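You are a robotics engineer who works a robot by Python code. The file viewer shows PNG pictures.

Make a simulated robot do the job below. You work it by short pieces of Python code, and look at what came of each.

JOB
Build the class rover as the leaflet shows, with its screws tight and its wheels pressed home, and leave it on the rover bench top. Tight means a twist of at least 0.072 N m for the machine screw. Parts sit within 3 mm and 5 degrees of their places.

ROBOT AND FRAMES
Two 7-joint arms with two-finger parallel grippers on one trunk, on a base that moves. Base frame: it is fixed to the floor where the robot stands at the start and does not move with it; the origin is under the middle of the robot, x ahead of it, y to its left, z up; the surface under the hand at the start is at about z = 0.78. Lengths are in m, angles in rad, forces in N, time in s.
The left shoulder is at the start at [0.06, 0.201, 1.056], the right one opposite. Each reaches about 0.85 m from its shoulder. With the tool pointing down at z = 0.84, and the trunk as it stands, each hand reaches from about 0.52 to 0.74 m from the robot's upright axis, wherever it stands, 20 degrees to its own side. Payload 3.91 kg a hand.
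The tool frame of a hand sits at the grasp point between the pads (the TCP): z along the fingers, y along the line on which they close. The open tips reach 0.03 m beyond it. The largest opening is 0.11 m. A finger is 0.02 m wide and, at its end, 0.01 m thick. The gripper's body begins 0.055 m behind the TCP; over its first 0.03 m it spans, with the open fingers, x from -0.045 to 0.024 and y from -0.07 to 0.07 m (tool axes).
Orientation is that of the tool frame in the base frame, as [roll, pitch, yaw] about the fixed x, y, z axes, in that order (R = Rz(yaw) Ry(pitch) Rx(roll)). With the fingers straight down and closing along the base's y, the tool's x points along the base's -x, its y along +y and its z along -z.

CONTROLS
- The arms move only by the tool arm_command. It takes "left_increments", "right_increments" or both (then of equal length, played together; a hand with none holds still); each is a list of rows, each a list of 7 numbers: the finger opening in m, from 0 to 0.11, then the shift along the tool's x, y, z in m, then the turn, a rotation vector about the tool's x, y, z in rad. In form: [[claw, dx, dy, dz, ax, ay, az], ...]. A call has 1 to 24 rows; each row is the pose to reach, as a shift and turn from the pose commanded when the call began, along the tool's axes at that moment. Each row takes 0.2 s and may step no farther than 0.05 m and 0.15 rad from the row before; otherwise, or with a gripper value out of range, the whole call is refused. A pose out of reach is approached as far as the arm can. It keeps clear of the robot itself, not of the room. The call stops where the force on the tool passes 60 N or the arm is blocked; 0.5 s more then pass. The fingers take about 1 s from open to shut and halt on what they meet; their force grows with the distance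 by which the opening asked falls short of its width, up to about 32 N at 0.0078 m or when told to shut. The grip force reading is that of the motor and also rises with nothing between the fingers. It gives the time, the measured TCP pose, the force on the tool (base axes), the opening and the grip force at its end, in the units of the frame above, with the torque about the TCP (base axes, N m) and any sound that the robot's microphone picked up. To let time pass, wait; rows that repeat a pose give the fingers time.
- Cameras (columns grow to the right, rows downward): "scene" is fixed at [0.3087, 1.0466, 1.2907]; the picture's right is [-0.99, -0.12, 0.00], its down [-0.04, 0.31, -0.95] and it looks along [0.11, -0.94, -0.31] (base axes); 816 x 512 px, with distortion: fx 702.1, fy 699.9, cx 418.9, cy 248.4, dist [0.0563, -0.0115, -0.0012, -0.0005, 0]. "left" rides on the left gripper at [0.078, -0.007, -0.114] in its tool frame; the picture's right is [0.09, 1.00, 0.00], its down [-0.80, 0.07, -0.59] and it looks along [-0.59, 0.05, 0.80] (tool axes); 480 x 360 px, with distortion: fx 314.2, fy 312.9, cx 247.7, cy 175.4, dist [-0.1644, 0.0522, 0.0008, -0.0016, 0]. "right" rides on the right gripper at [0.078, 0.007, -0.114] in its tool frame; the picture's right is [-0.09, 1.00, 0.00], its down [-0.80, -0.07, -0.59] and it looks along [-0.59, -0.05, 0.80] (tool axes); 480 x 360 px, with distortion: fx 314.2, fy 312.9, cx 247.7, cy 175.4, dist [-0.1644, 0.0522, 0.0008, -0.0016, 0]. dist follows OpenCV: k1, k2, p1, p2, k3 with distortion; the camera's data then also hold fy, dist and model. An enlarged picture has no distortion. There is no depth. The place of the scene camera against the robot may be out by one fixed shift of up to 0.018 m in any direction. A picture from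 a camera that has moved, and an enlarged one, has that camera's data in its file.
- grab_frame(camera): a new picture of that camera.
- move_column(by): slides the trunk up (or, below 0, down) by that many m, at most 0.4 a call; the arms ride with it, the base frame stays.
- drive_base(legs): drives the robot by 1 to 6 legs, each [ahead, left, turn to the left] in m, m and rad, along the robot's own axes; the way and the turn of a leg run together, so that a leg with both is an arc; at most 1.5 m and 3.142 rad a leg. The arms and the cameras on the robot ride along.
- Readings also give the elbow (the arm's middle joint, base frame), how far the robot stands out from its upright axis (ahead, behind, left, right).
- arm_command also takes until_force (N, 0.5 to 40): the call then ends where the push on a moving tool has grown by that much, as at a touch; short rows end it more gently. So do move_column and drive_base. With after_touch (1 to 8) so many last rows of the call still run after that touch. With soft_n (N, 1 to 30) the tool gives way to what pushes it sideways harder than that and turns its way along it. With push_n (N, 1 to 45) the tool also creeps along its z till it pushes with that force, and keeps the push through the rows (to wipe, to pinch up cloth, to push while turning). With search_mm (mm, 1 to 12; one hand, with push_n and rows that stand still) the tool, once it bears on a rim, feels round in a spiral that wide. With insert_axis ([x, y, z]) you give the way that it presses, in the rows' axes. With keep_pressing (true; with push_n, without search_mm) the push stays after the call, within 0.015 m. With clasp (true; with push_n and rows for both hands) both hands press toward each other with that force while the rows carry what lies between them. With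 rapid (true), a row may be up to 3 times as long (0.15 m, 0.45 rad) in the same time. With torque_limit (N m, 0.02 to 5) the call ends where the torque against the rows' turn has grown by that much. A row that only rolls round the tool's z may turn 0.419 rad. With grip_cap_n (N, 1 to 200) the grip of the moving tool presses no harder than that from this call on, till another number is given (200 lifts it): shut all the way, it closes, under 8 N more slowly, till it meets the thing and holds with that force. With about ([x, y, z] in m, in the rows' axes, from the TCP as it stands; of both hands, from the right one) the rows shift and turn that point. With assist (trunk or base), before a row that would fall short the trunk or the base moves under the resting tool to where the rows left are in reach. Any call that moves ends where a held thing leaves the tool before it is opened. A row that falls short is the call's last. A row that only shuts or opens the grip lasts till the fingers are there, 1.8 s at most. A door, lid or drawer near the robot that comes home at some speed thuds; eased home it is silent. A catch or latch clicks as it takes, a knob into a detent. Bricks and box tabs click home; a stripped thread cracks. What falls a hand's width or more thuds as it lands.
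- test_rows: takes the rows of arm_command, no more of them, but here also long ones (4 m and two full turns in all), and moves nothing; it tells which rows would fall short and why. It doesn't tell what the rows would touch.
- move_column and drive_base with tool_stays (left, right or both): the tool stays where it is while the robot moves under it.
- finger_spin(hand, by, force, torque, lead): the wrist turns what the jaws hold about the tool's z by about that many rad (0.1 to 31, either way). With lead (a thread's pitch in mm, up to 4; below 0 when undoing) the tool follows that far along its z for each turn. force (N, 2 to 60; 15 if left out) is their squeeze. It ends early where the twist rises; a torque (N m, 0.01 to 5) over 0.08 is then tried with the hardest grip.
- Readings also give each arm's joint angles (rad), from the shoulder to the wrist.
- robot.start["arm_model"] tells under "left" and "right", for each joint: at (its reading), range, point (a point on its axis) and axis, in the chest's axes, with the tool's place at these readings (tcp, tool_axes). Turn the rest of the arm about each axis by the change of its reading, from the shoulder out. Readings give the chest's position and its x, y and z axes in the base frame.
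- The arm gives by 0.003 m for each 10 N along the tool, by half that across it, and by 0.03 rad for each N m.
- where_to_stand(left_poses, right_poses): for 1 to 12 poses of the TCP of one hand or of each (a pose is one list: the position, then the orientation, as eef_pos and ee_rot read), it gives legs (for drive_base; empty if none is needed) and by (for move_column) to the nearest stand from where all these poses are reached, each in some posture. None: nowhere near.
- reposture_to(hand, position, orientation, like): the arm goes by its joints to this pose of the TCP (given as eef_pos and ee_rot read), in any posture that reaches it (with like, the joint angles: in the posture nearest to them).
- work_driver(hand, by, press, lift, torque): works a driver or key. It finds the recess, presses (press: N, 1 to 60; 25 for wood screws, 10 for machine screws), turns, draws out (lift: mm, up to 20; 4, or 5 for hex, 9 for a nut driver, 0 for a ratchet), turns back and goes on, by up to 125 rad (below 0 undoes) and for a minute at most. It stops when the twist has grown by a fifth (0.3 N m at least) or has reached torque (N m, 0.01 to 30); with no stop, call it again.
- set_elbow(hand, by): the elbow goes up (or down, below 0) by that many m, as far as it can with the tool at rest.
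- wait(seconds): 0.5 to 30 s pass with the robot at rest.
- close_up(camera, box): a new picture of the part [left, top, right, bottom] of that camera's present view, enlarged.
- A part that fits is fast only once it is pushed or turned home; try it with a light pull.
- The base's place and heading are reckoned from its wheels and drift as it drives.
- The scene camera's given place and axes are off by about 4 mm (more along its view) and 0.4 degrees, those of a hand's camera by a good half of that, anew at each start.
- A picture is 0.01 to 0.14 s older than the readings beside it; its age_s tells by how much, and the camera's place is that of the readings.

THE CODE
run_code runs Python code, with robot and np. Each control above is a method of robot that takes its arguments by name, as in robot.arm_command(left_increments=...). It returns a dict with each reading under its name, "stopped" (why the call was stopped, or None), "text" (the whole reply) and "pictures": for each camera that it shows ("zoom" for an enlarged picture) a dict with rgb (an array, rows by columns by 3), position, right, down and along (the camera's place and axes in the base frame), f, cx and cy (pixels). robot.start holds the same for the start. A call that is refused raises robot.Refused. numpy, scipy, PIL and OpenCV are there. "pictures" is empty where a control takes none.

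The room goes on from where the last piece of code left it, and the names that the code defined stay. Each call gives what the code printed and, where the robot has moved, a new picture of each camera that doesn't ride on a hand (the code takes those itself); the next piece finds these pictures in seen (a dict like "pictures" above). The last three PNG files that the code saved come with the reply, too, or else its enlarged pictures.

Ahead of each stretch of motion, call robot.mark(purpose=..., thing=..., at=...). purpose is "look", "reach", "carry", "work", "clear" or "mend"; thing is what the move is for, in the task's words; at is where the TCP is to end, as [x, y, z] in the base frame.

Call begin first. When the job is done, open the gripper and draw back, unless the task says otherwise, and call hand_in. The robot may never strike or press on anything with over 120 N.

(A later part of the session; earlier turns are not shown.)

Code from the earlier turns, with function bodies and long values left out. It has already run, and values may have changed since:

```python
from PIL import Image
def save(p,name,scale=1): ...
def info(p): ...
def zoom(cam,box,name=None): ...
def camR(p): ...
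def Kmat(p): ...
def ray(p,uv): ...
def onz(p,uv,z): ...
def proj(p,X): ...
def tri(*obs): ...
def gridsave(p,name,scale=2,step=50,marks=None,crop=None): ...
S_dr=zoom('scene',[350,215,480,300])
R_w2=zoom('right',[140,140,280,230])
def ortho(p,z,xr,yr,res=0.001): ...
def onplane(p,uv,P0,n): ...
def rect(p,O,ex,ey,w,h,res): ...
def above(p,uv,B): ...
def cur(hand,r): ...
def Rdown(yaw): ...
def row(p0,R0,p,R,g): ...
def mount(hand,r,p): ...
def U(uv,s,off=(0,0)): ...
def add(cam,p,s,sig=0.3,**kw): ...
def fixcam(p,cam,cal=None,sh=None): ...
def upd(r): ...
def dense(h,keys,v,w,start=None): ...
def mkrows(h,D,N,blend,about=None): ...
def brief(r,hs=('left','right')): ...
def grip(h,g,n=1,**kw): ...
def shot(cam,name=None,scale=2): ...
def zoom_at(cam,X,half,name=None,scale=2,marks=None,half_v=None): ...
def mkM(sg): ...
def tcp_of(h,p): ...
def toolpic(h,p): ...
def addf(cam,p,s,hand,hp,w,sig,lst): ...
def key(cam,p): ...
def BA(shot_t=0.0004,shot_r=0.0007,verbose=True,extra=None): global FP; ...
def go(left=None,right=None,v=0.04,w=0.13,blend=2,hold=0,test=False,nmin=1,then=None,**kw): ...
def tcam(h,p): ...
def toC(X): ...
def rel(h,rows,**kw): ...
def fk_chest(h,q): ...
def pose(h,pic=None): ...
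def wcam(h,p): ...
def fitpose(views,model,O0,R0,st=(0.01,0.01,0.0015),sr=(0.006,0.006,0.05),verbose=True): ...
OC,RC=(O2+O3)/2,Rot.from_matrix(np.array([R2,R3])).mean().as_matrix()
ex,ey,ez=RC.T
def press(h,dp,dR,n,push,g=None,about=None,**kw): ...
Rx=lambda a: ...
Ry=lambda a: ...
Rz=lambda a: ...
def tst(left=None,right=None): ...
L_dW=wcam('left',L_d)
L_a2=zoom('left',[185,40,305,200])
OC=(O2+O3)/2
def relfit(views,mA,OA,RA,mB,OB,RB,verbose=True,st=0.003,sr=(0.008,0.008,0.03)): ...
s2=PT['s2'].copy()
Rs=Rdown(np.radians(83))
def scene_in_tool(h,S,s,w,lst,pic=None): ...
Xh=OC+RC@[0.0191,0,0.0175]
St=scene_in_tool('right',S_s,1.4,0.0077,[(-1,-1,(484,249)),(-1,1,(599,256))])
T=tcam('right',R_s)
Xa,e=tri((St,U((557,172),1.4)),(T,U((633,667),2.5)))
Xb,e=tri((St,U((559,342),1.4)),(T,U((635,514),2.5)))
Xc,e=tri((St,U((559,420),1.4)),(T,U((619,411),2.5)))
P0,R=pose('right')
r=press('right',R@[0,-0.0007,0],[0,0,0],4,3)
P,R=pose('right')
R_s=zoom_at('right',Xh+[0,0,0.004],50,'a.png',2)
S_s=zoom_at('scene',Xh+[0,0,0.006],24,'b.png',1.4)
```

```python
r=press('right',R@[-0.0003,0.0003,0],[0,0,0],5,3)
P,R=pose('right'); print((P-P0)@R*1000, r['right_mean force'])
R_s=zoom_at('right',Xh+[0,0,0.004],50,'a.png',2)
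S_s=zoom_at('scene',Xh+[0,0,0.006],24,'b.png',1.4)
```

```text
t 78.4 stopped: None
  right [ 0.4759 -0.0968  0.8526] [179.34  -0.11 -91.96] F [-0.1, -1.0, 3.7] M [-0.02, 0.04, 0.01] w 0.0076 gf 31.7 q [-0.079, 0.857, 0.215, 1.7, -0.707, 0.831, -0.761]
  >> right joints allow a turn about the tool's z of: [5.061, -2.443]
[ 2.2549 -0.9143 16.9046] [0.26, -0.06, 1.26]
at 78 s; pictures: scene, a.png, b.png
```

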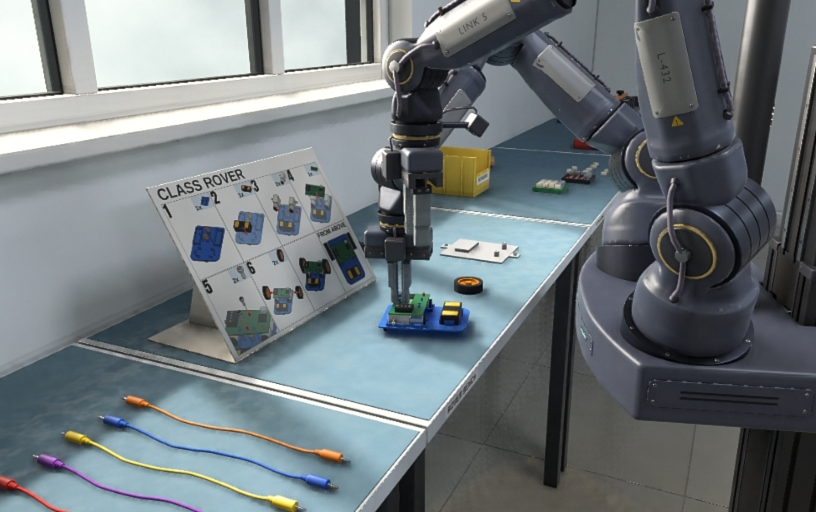

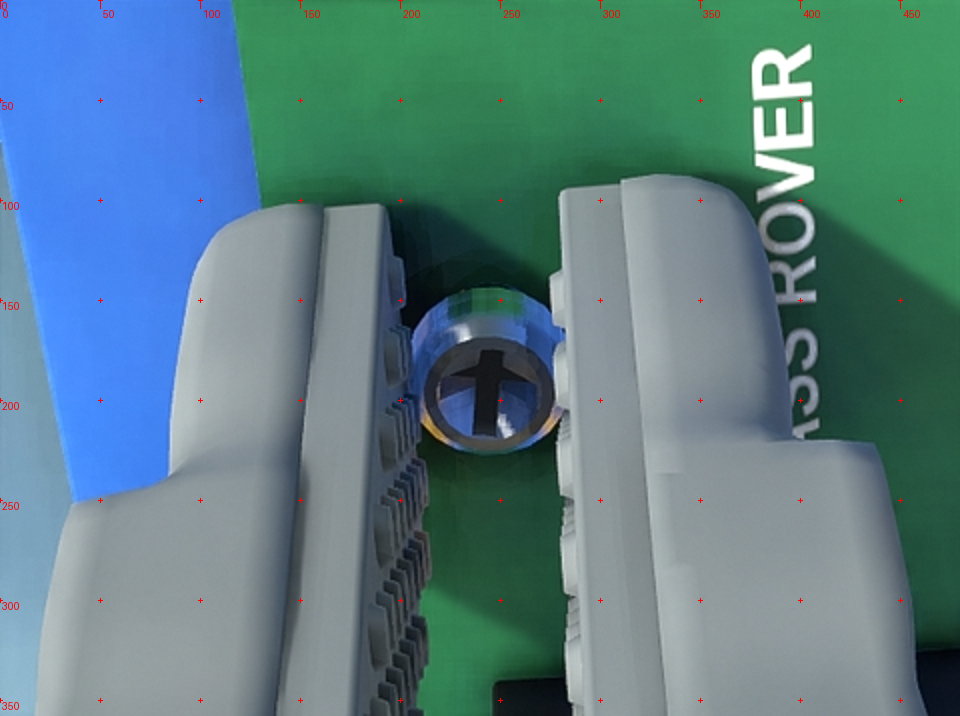

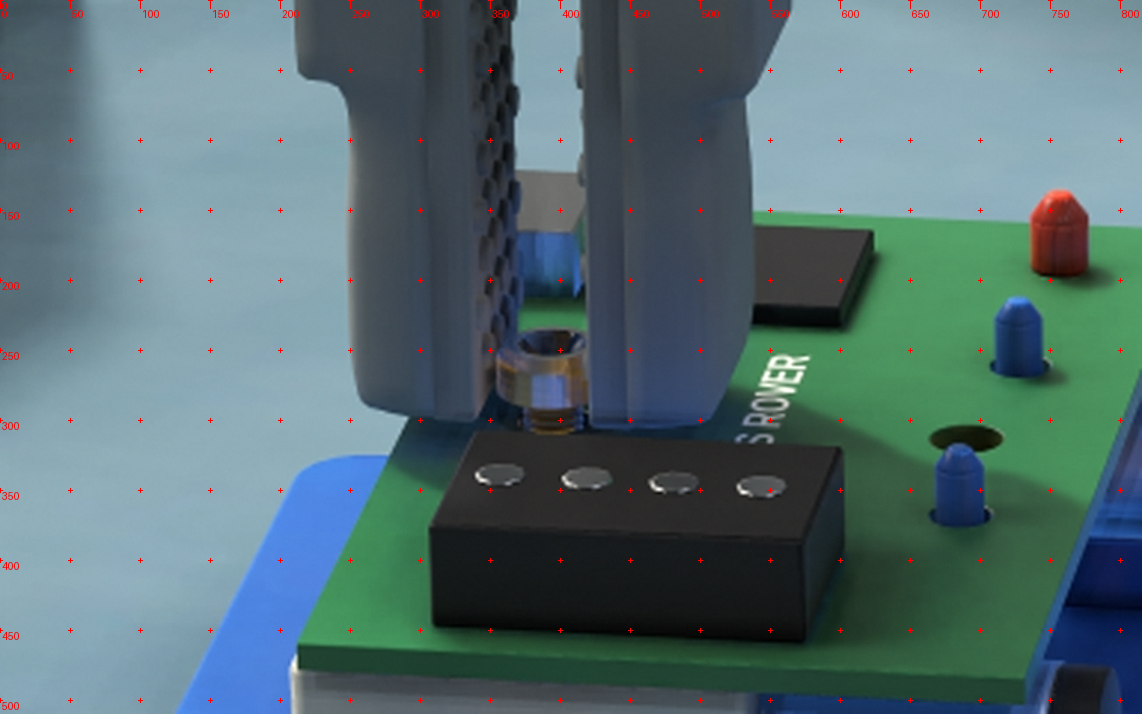

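```python
robot.mark(purpose='clear',thing='screw',at=[0.476,-0.097,0.89])
r=rel('right',[[0.016,0,0,-0.0008,0,0,0]])
P,R=pose('right')
robot.mark(purpose='reach',thing='second screw',at=[s2[0],s2[1],0.828])
r=go(right=[(P+[0,0,0.03],None,None,0.02),([s2[0]+0.01,s2[1]+0.03,0.875],Rs,0.018),([s2[0],s2[1],0.838],None,None,0.02)])
R_s=zoom_at('right',s2,45,'a.png',2.5,marks=[s2])
S_s=zoom_at('scene',s2,24,'b.png',1.4,marks=[s2])
S_w=zoom('scene',[378,275,458,340]); gridsave(S_w,'c.png',1.6)
```

```text
t 79.6 stopped: None
  right [ 0.4755 -0.0974  0.8522] [179.16   0.   -91.85] F [-0.6, -0.3, 0.1] M [-0.02, 0.01, 0.01] w 0.0159 gf 0.1 q [-0.079, 0.857, 0.215, 1.702, -0.705, 0.831, -0.761]
  >> right joints allow a turn about the tool's z of: [5.061, -2.443]
t 83.8 stopped: None
  right [ 0.2976 -0.5395  0.8386] [179.91  -0.11 -96.54] F [0.0, -0.5, -0.9] M [0.02, -0.01, 0.03] w 0.0178 gf 0.0 q [1.035, 0.482, 0.129, 1.773, -0.454, 0.651, -2.053]
  >> right joints allow a turn about the tool's z of: [6.283, -1.396]
  pose right [ 0.2979 -0.5399  0.8382] err [ 1.9 -1.9  0.2] [-0.12  0.08  0.45]
at 84 s; pictures: scene, a.png, b.png, c.png
```

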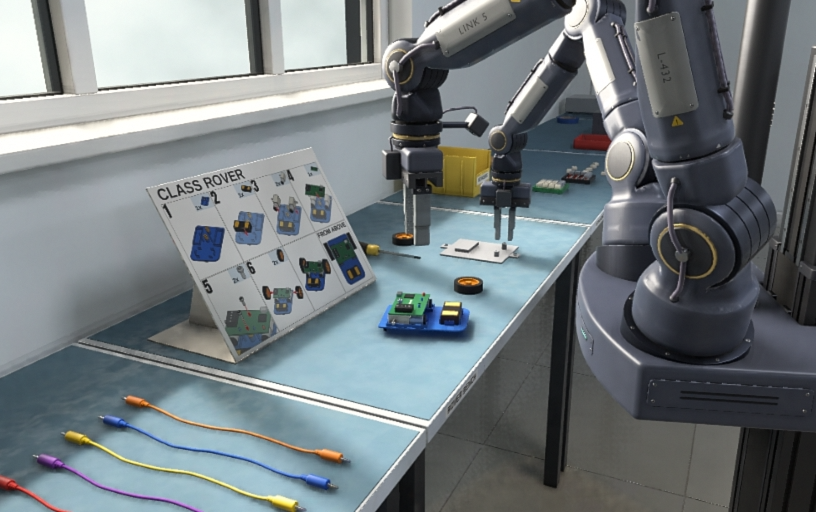

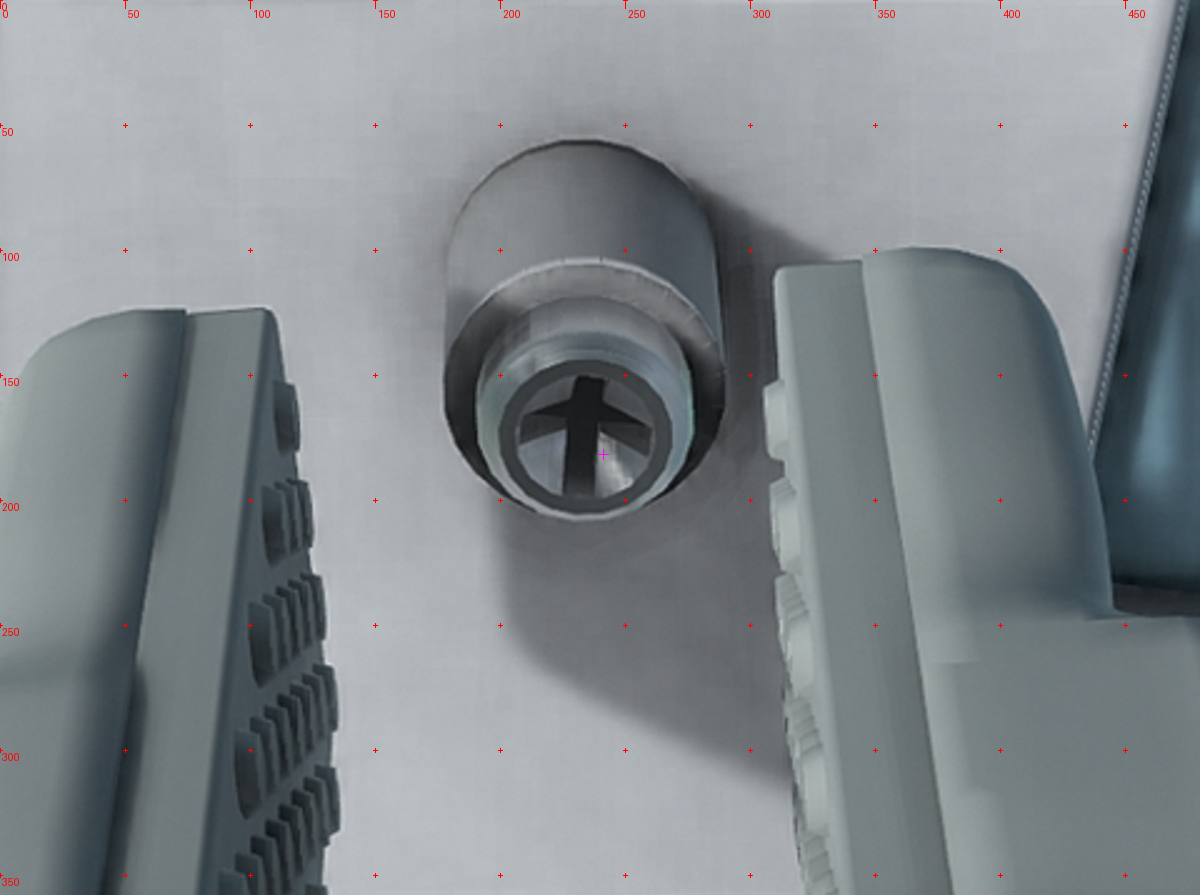

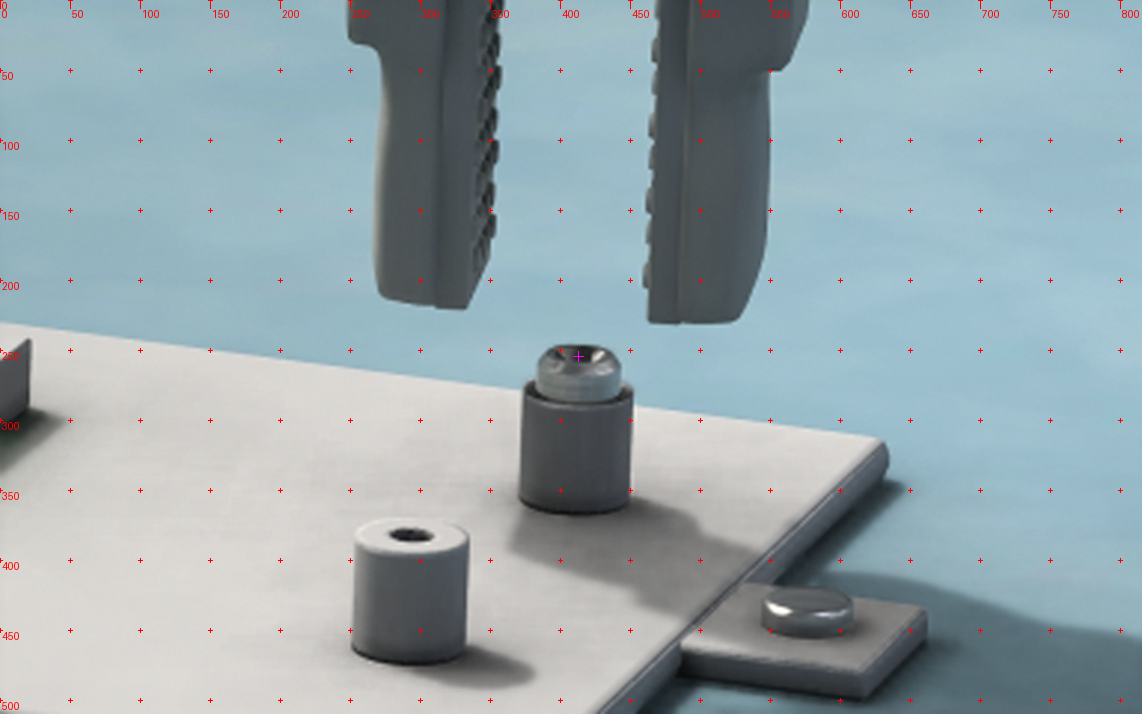

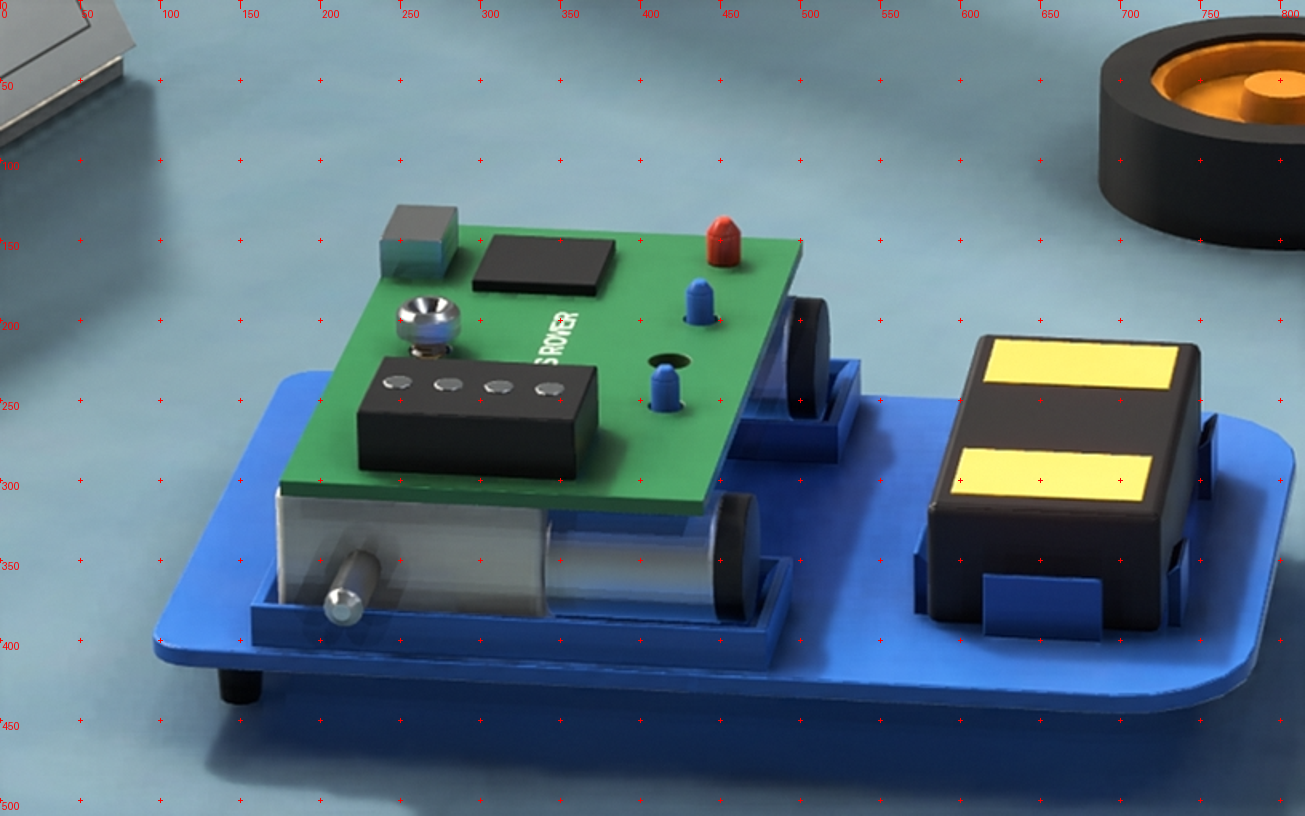

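```python
St=scene_in_tool('right',S_s,1.4,0.018,[(-1,-1,(466,309)),(1,-1,(490,258)),(-1,1,(648,322))]); T=tcam('right',R_s)
X,e=tri((St,U((579,354),1.4)),(T,U((585,437),2.5))); print('head top',X*1000,e)
X2,e=tri((St,U((578,390),1.4)),(T,U((585,386),2.5))); print('sleeve top',X2*1000,e)
P,R=pose('right'); tg=P+R@[X[0]+0.0003,X[1],X2[2]-0.0306]
r=go(right=[(tg,R,0.015)],v=0.005)
R_s=zoom_at('right',s2,45,'a.png',2.5)
S_s=zoom_at('scene',s2,24,'b.png',1.4)
```

```text
finger shifts [[-0.08, -0.39, 0.12], [-0.07, -0.54, 0.01], [-0.07, -0.42, 0.09]]
head top [-0.6815  1.6137 36.889 ] [0.1, 0.1]
sleeve top [-0.4709  1.6559 41.053 ] [0.1, 0.1]
t 85.4 stopped: None
  right [ 0.2966 -0.5379  0.8278] [179.79   0.   -96.43] F [-0.1, 0.1, 0.0] M [0.03, -0.02, 0.01] w 0.0149 gf 0.0 q [1.035, 0.504, 0.122, 1.777, -0.463, 0.628, -2.047]
  >> right joints allow a turn about the tool's z of: [6.283, -1.396]
  pose right [ 0.2967 -0.5382  0.8279] err [0.4 1.2 0.1] [0.17 0.11 0.08]
at 85 s; pictures: scene, a.png, b.png
```

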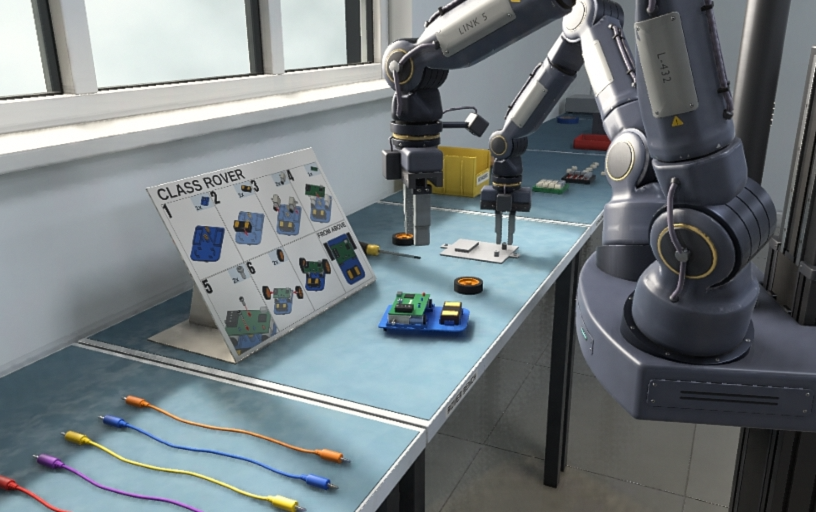

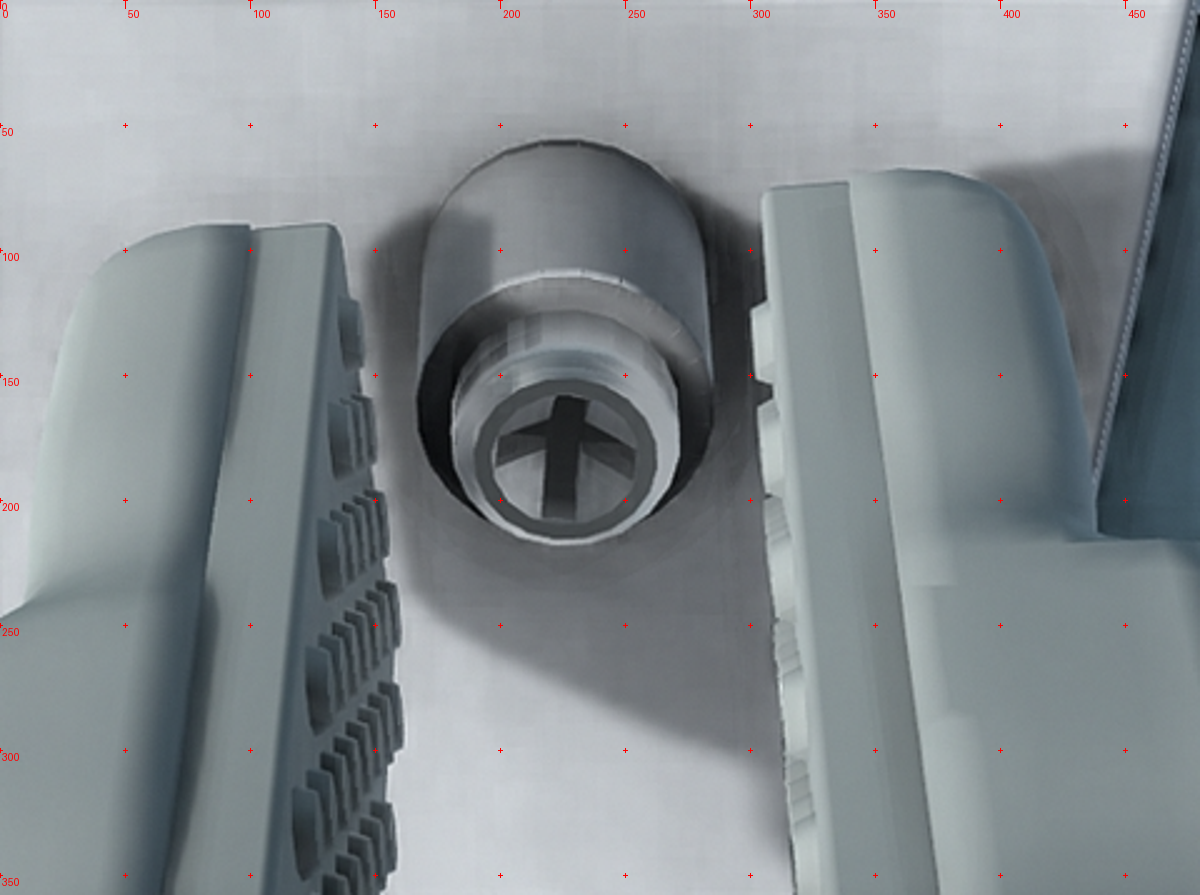

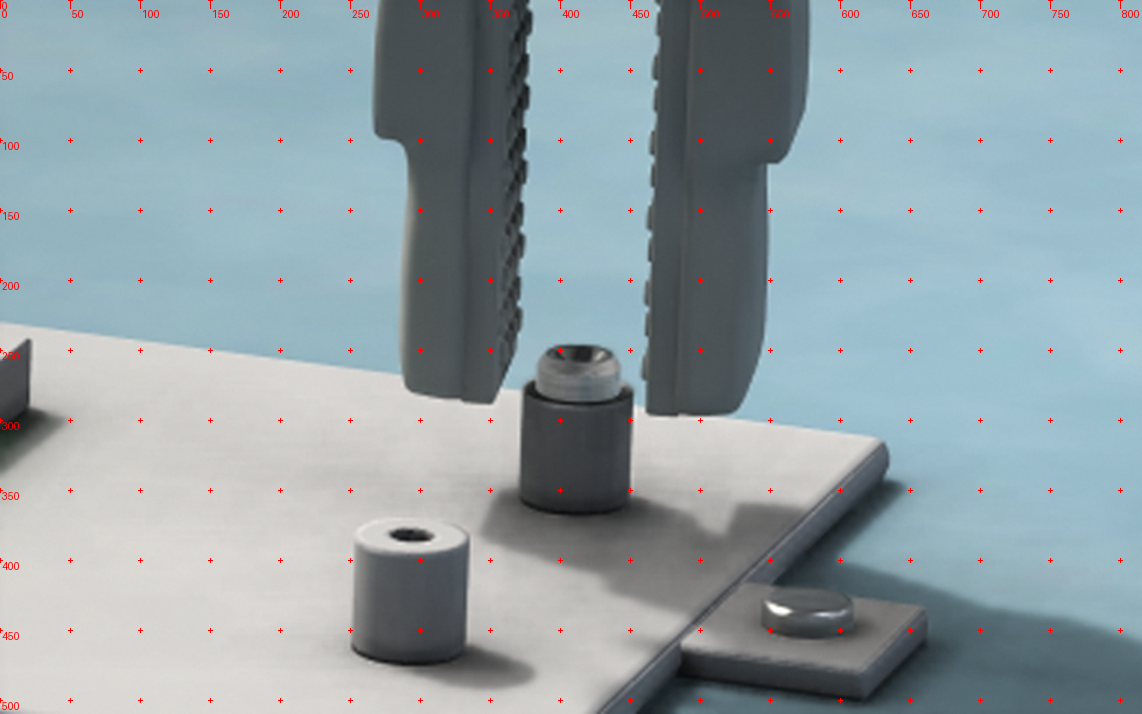

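```python
St=scene_in_tool('right',S_s,1.4,0.015,[(-1,-1,(492,403)),(1,-1,(515,351)),(-1,1,(646,414))]); T=tcam('right',R_s)
X,e=tri((St,U((579,354),1.4)),(T,U((566,459),2.5))); print('head top',X*1000,e)
X2,e=tri((St,U((578,390),1.4)),(T,U((565,403),2.5))); print('sleeve top',X2*1000,e)
assert 0.0301<X2[2]<0.0313 and abs(X[1])<0.0008
r=grip('right',0.0); assert 0.007<r['right_grip_width']<0.009
P,R=pose('right'); Rt=RC@Rdown(np.pi/2); scr_t=np.array([X[0],0,X2[2]+0.012])
OC=OC+[0.0002,0.0005,0]; Xh=OC+RC@[-0.015,0,0.0182]; Pt=Xh-Rt@scr_t
robot.mark(purpose='carry',thing='second screw',at=(Pt-ez*0.009).tolist())
r=go(right=[(P+[0,0,0.022],None,None,0.008),(P+[0,0.005,0.06],None),(Pt+[0,-0.03,0.035],Rt),(Pt+ez*0.02,None),(Pt+ez*0.005,None,None,0.01)])
R_s=zoom_at('right',Xh+[0,0,0.006],50,'a.png',2.5,marks=[Xh])
S_s=zoom_at('scene',Xh+[0,0,0.006],24,'b.png',1.4,marks=[Xh])
```

```text
finger shifts [[-0.26, -0.86, 0.52], [-0.25, -0.96, 0.46], [-0.24, -0.88, 0.48]]
head top [ 0.286  -0.1858 26.7889] [0.1, 0.1]
sleeve top [ 0.5158 -0.1861 30.9517] [0.0, 0.0]
t 86.2 stopped: None
  right [ 0.2964 -0.539   0.8291] [179.68   0.06 -96.6 ] F [-0.9, -0.3, 0.0] M [0.01, 0.03, 0.04] w 0.0076 gf 32.4 q [1.033, 0.504, 0.122, 1.775, -0.463, 0.634, -2.047]
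  >> right joints allow a turn about the tool's z of: [6.283, -1.396]
t 90.9 stopped: None
  right [ 0.4424 -0.0929  0.8663] [179.34  -0.57 -92.3 ] F [-0.7, -0.2, 0.1] M [-0.03, 0.04, 0.01] w 0.0076 gf 31.9 q [-0.087, 0.782, 0.251, 1.824, -0.745, 0.819, -0.66]
  >> right joints allow a turn about the tool's z of: [5.061, -2.618]
  pose right [ 0.4429 -0.094   0.8667] err [ 0.8  0.4 -2. ] [-0.27 -0.04 -0.45]
at 91 s; pictures: scene, a.png, b.png
```

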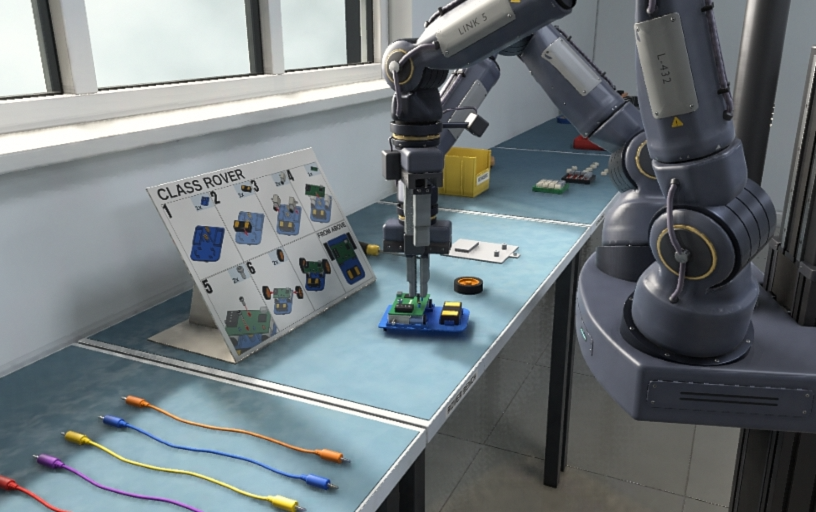

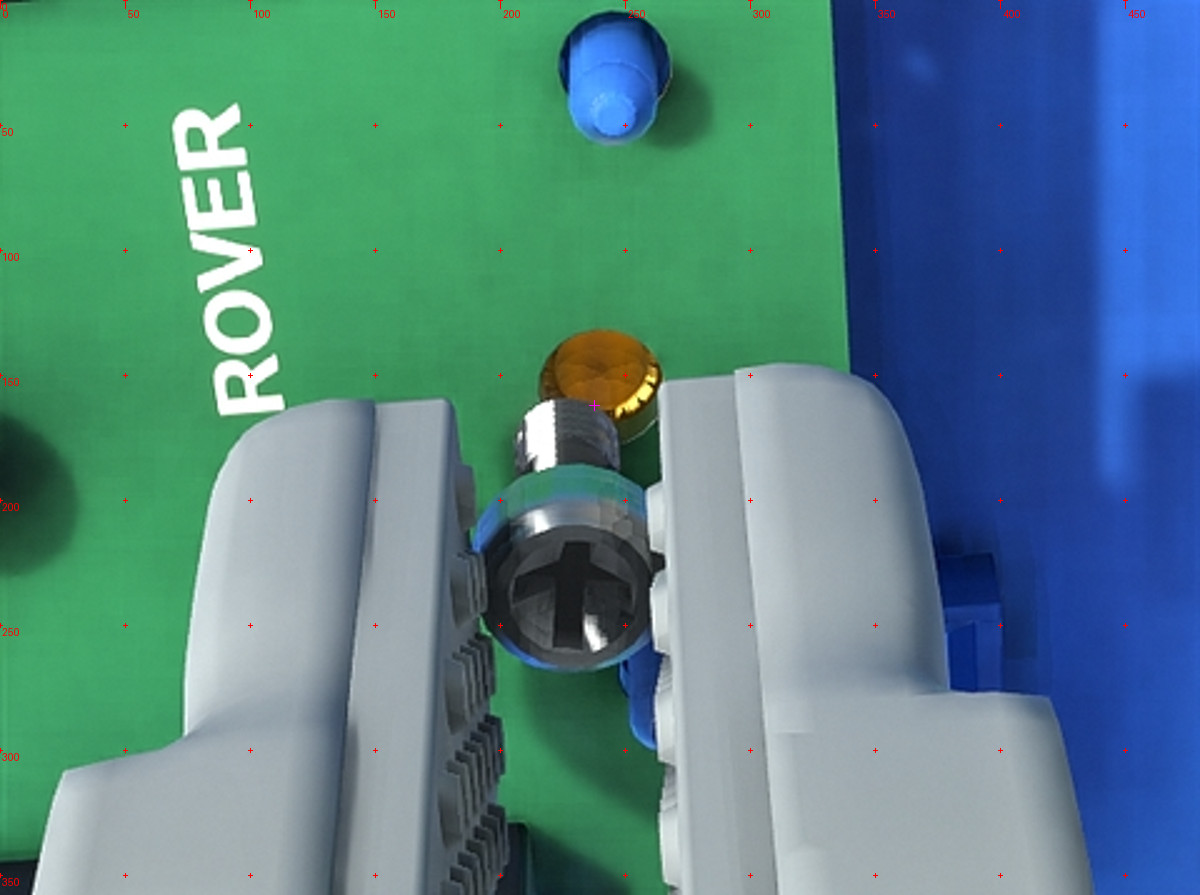

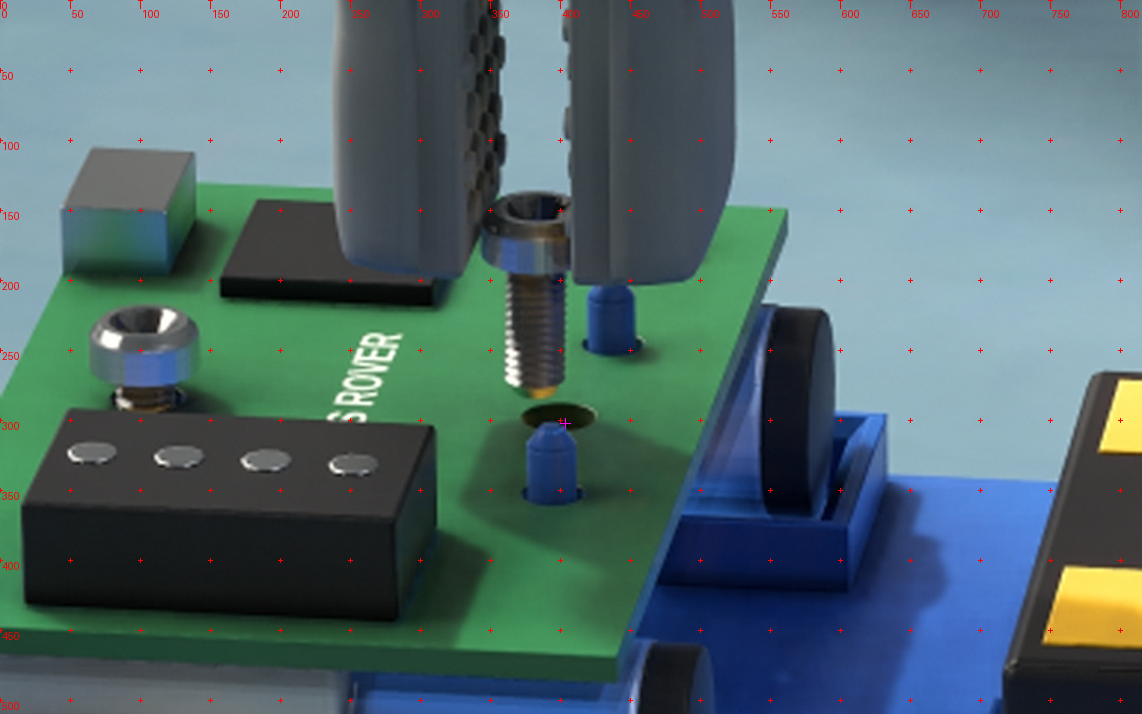

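```python
St=scene_in_tool('right',S_s,1.4,0.0077,[(-1,-1,(461,278)),(-1,1,(574,283))]); T=tcam('right',R_s)
Xb,e=tri((St,U((536,378),1.4)),(T,U((567,445),2.5))); print('shank end',Xb*1000,e)
Xc,e=tri((St,U((560,416),1.4)),(T,U((600,386),2.5))); print('hole',Xc*1000,e)
d=Xc-Xb; P0,R=pose('right')
r=rel('right',[[0,d[0],d[1],z,0,0,0] for z in[0,0,0,0.001,0.002,0.003,0.004,0.004,0.004,0.004,0.004,0.004]],push_n=3)
P,R=pose('right'); print((P-P0)@R*1000, r['right_mean force'])
R_s=zoom_at('right',Xh+[0,0,0.004],50,'a.png',2)
S_s=zoom_at('scene',Xh+[0,0,0.006],24,'b.png',1.4)
```

```text
finger shifts [[0.01, 1.21, 0.47], [-0.01, 1.31, 0.54]]
shank end [ 0.5884 -0.2587 42.6784] [0.0, 0.0]
hole [ 1.7373  1.4738 46.3994] [0.0, 0.0]
t 93.5 stopped: None
  right [ 0.4411 -0.096   0.8557] [179.34  -0.57 -92.3 ] F [0.6, 1.2, 4.8] M [-0.03, 0.04, 0.0] w 0.0076 gf 32.2 q [-0.086, 0.805, 0.236, 1.833, -0.764, 0.787, -0.648]
  >> right joints allow a turn about the tool's z of: [5.061, -2.618]
[ 1.2831  1.6144 11.1138] [-0.04, -0.11, 2.63]
at 94 s; pictures: scene, a.png, b.png
```

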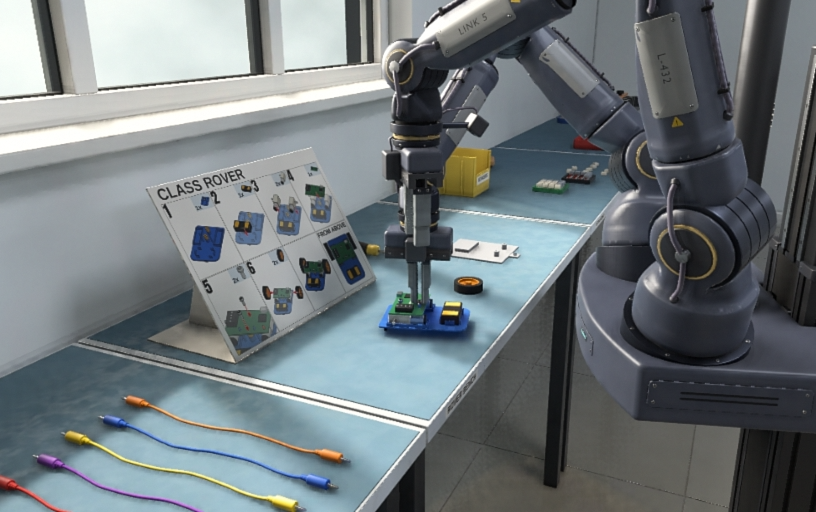

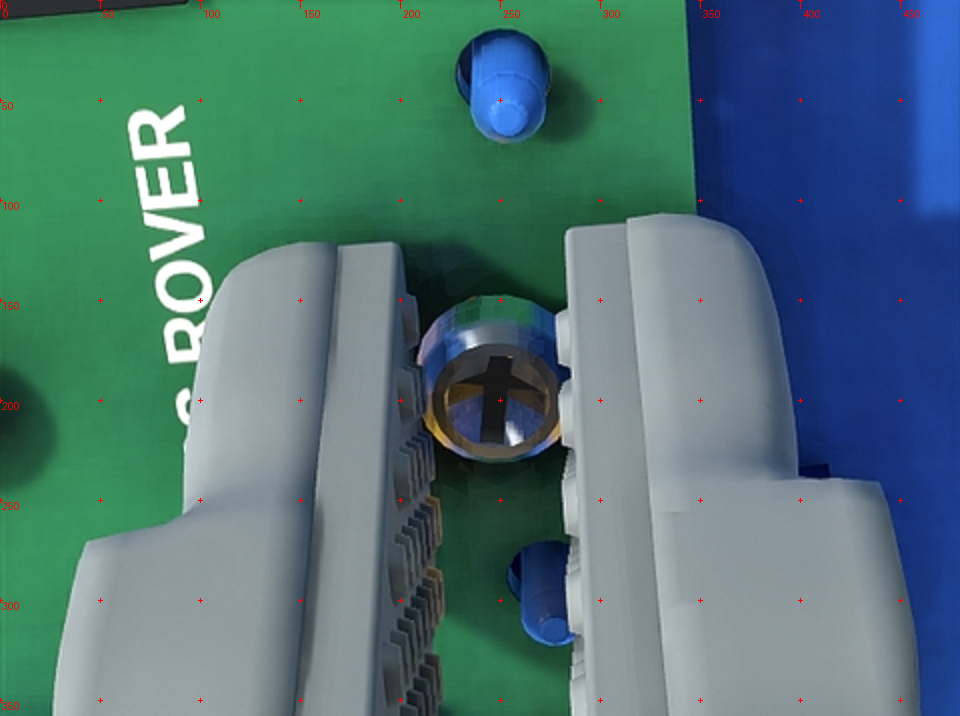

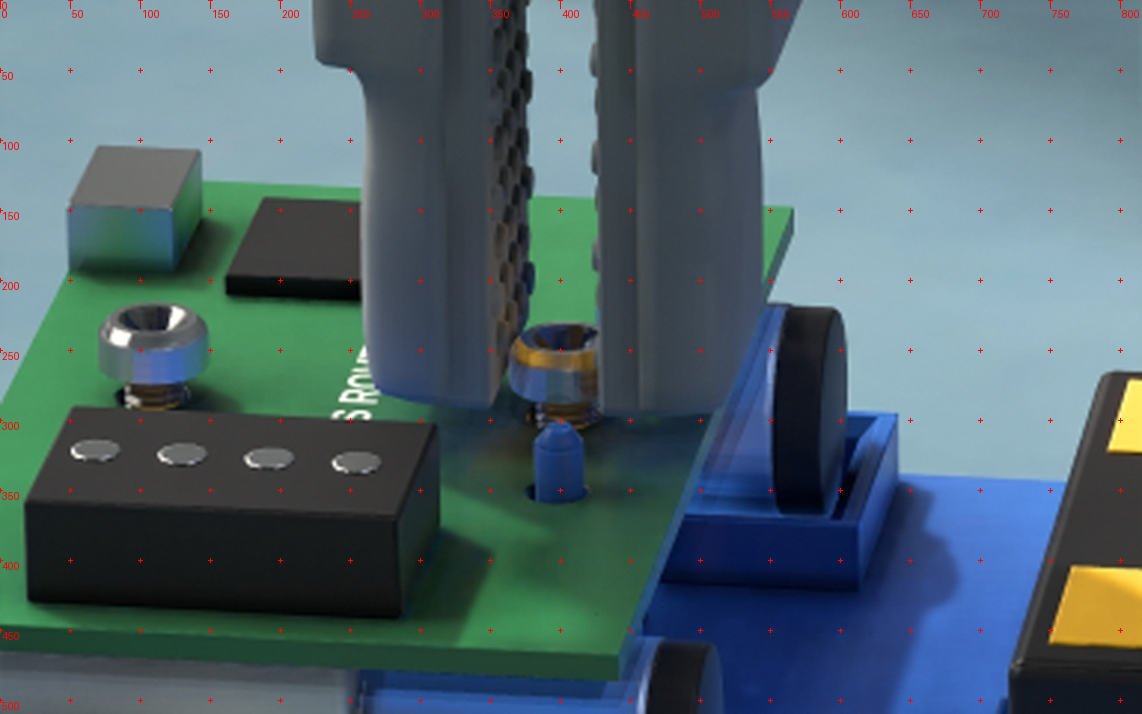

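```python
robot.mark(purpose='clear',thing='second screw',at=[0.441,-0.096,0.89])
r=rel('right',[[0.016,0,0,-0.0008,0,0,0]])
S_d=zoom('scene',[355,232,425,272]); gridsave(S_d,'a.png',1.4)
Sd=fixcam(S_dr,'scene'); La=fixcam(L_a2,'left'); Rw=fixcam(R_w2,'right')
tipD,e=tri((Sd,(444,258)),(L_dW,U((739,39),2.5)),(Rw,(386,111))); print(tipD,e)
baseD,e=tri((Sd,(190,215)),(L_dW,U((584,420),2.5)),(La,U((1114,388),2.5))); print(baseD,e,np.linalg.norm(baseD-tipD))
aD=(baseD-tipD)/np.linalg.norm(baseD-tipD); print(aD,np.degrees(np.arctan2(aD[1],aD[0])),np.degrees(np.arcsin(aD[2])))
print('shaft in right cam',onz(Rw,(363,281),0.79))
def along(c,uv):
    o,v=ray(c,uv); A=np.array([aD,-v]).T; t=np.linalg.lstsq(A,o-tipD,rcond=None)[0]; return round(t[0]*1000,1),round(np.linalg.norm(tipD+aD*t[0]-o-v*t[1])*1000,1)
print('collar end',along(Sd,(121,205)),'radius',along(Sd,(160,178)),along(Sd,(160,244)),along(Sd,(85,158)))
print('butt',along(La,U((1015,622),2.5)),'rad',along(La,U((975,600),2.5)),along(La,U((1062,628),2.5)),along(La,U((1025,487),2.5)),along(La,U((1108,535),2.5)))
Image.fromarray(ortho(fixcam(L_a2,'left'),0.794,(0.5,0.74),(-0.56,-0.40),0.0003)).save('b.png')
```

```text
t 94.7 stopped: None
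  right [ 0.4415 -0.0947  0.8558] [179.28  -0.57 -92.3 ] F [-0.1, 0.0, 1.1] M [-0.03, 0.0, -0.04] w 0.0155 gf 0.0 q [-0.087, 0.806, 0.236, 1.829, -0.763, 0.789, -0.648]
  >> right joints allow a turn about the tool's z of: [5.061, -2.618]
[ 0.4807 -0.4493  0.786 ] [0.8, 0.9, 0.2]
[ 0.5815 -0.473   0.7916] [1.3, 0.7, 0.9] 0.10373044548716348
[ 0.9721 -0.2282  0.054 ] -13.21186540693473 3.0983037650365843
shaft in right cam [ 0.5805 -0.4689  0.79  ]
collar end (np.float64(132.2), np.float64(2.0)) radius (np.float64(118.2), np.float64(10.8)) (np.float64(113.5), np.float64(14.2)) (np.float64(150.3), np.float64(13.5))
butt (np.float64(205.6), np.float64(1.8)) rad (np.float64(203.1), np.float64(14.1)) (np.float64(199.2), np.float64(17.4)) (np.float64(150.0), np.float64(13.7)) (np.float64(155.0), np.float64(17.4))
at 95 s; pictures: scene, a.png, b.png
```

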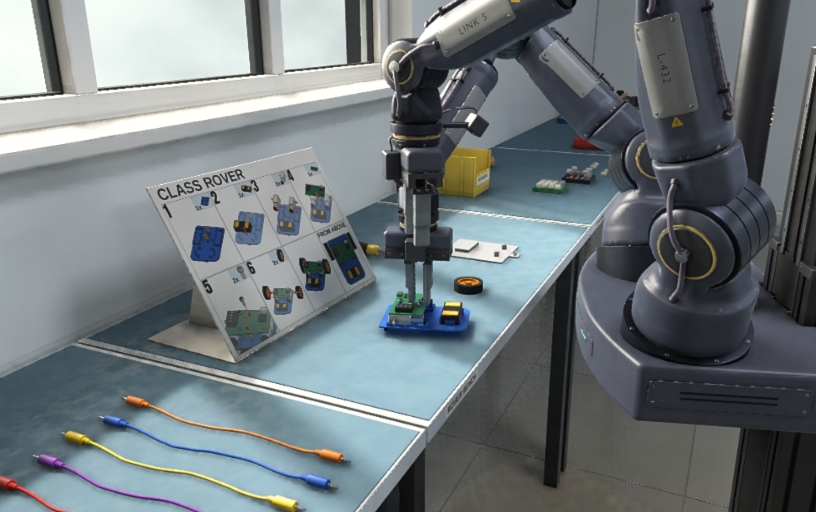

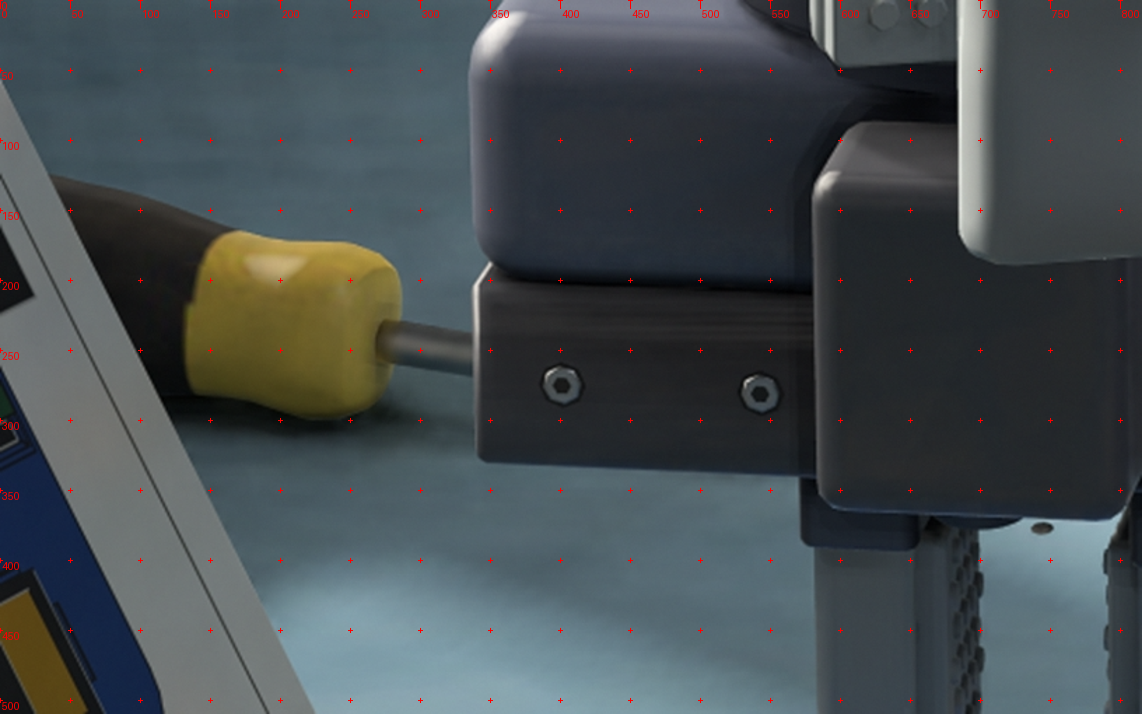

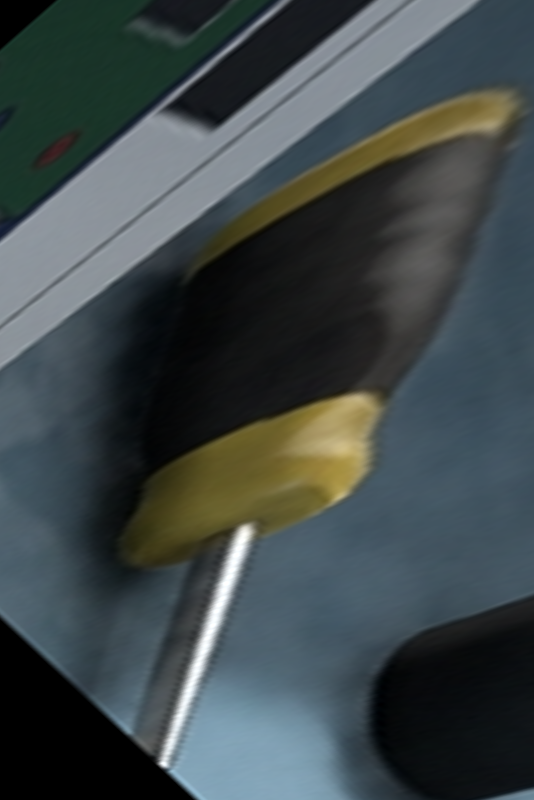

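```python
yD=np.radians(-12); aD=np.array([np.cos(yD),np.sin(yD),0.048]); aD/=np.linalg.norm(aD); gD=tipD+aD*0.148; print(gD)
P,R=pose('right')
robot.mark(purpose='reach',thing='screwdriver',at=[gD[0],gD[1],0.815])
r=go(right=[(P+[0,0,0.035],None,None,0.02),([0.48,-0.39,0.92],Rdown(np.radians(15)),0.05),([gD[0]-0.01,gD[1],0.895],Rdown(yD)),([gD[0],gD[1],0.87],None,None,0.02)])
R_d=zoom('right',[130,0,350,210]); gridsave(R_d,'a.png',2.7,marks=proj(fixcam(R_d,'right'),[tipD+aD*s for s in(0.104,0.148,0.213)]))
S_w=zoom('scene',[378,275,458,340]); gridsave(S_w,'c.png',1.6)
```

```text
[ 0.6253 -0.4801  0.7931]
t 99.6 stopped: None
  right [ 0.6274 -0.4801  0.8708] [179.74   0.17 168.05] F [-0.4, -0.7, 0.2] M [0.05, 0.0, 0.01] w 0.0495 gf 0.0 q [0.405, 1.143, -0.072, 0.508, -0.251, 1.347, -0.185]
  >> right joints allow a turn about the tool's z of: [3.316, -2.967]
  pose right [ 0.6272 -0.4798  0.8716] err [1.9 0.2 1.6] [ 0.28 -0.19  0.09]
at 100 s; pictures: scene, a.png, c.png
```

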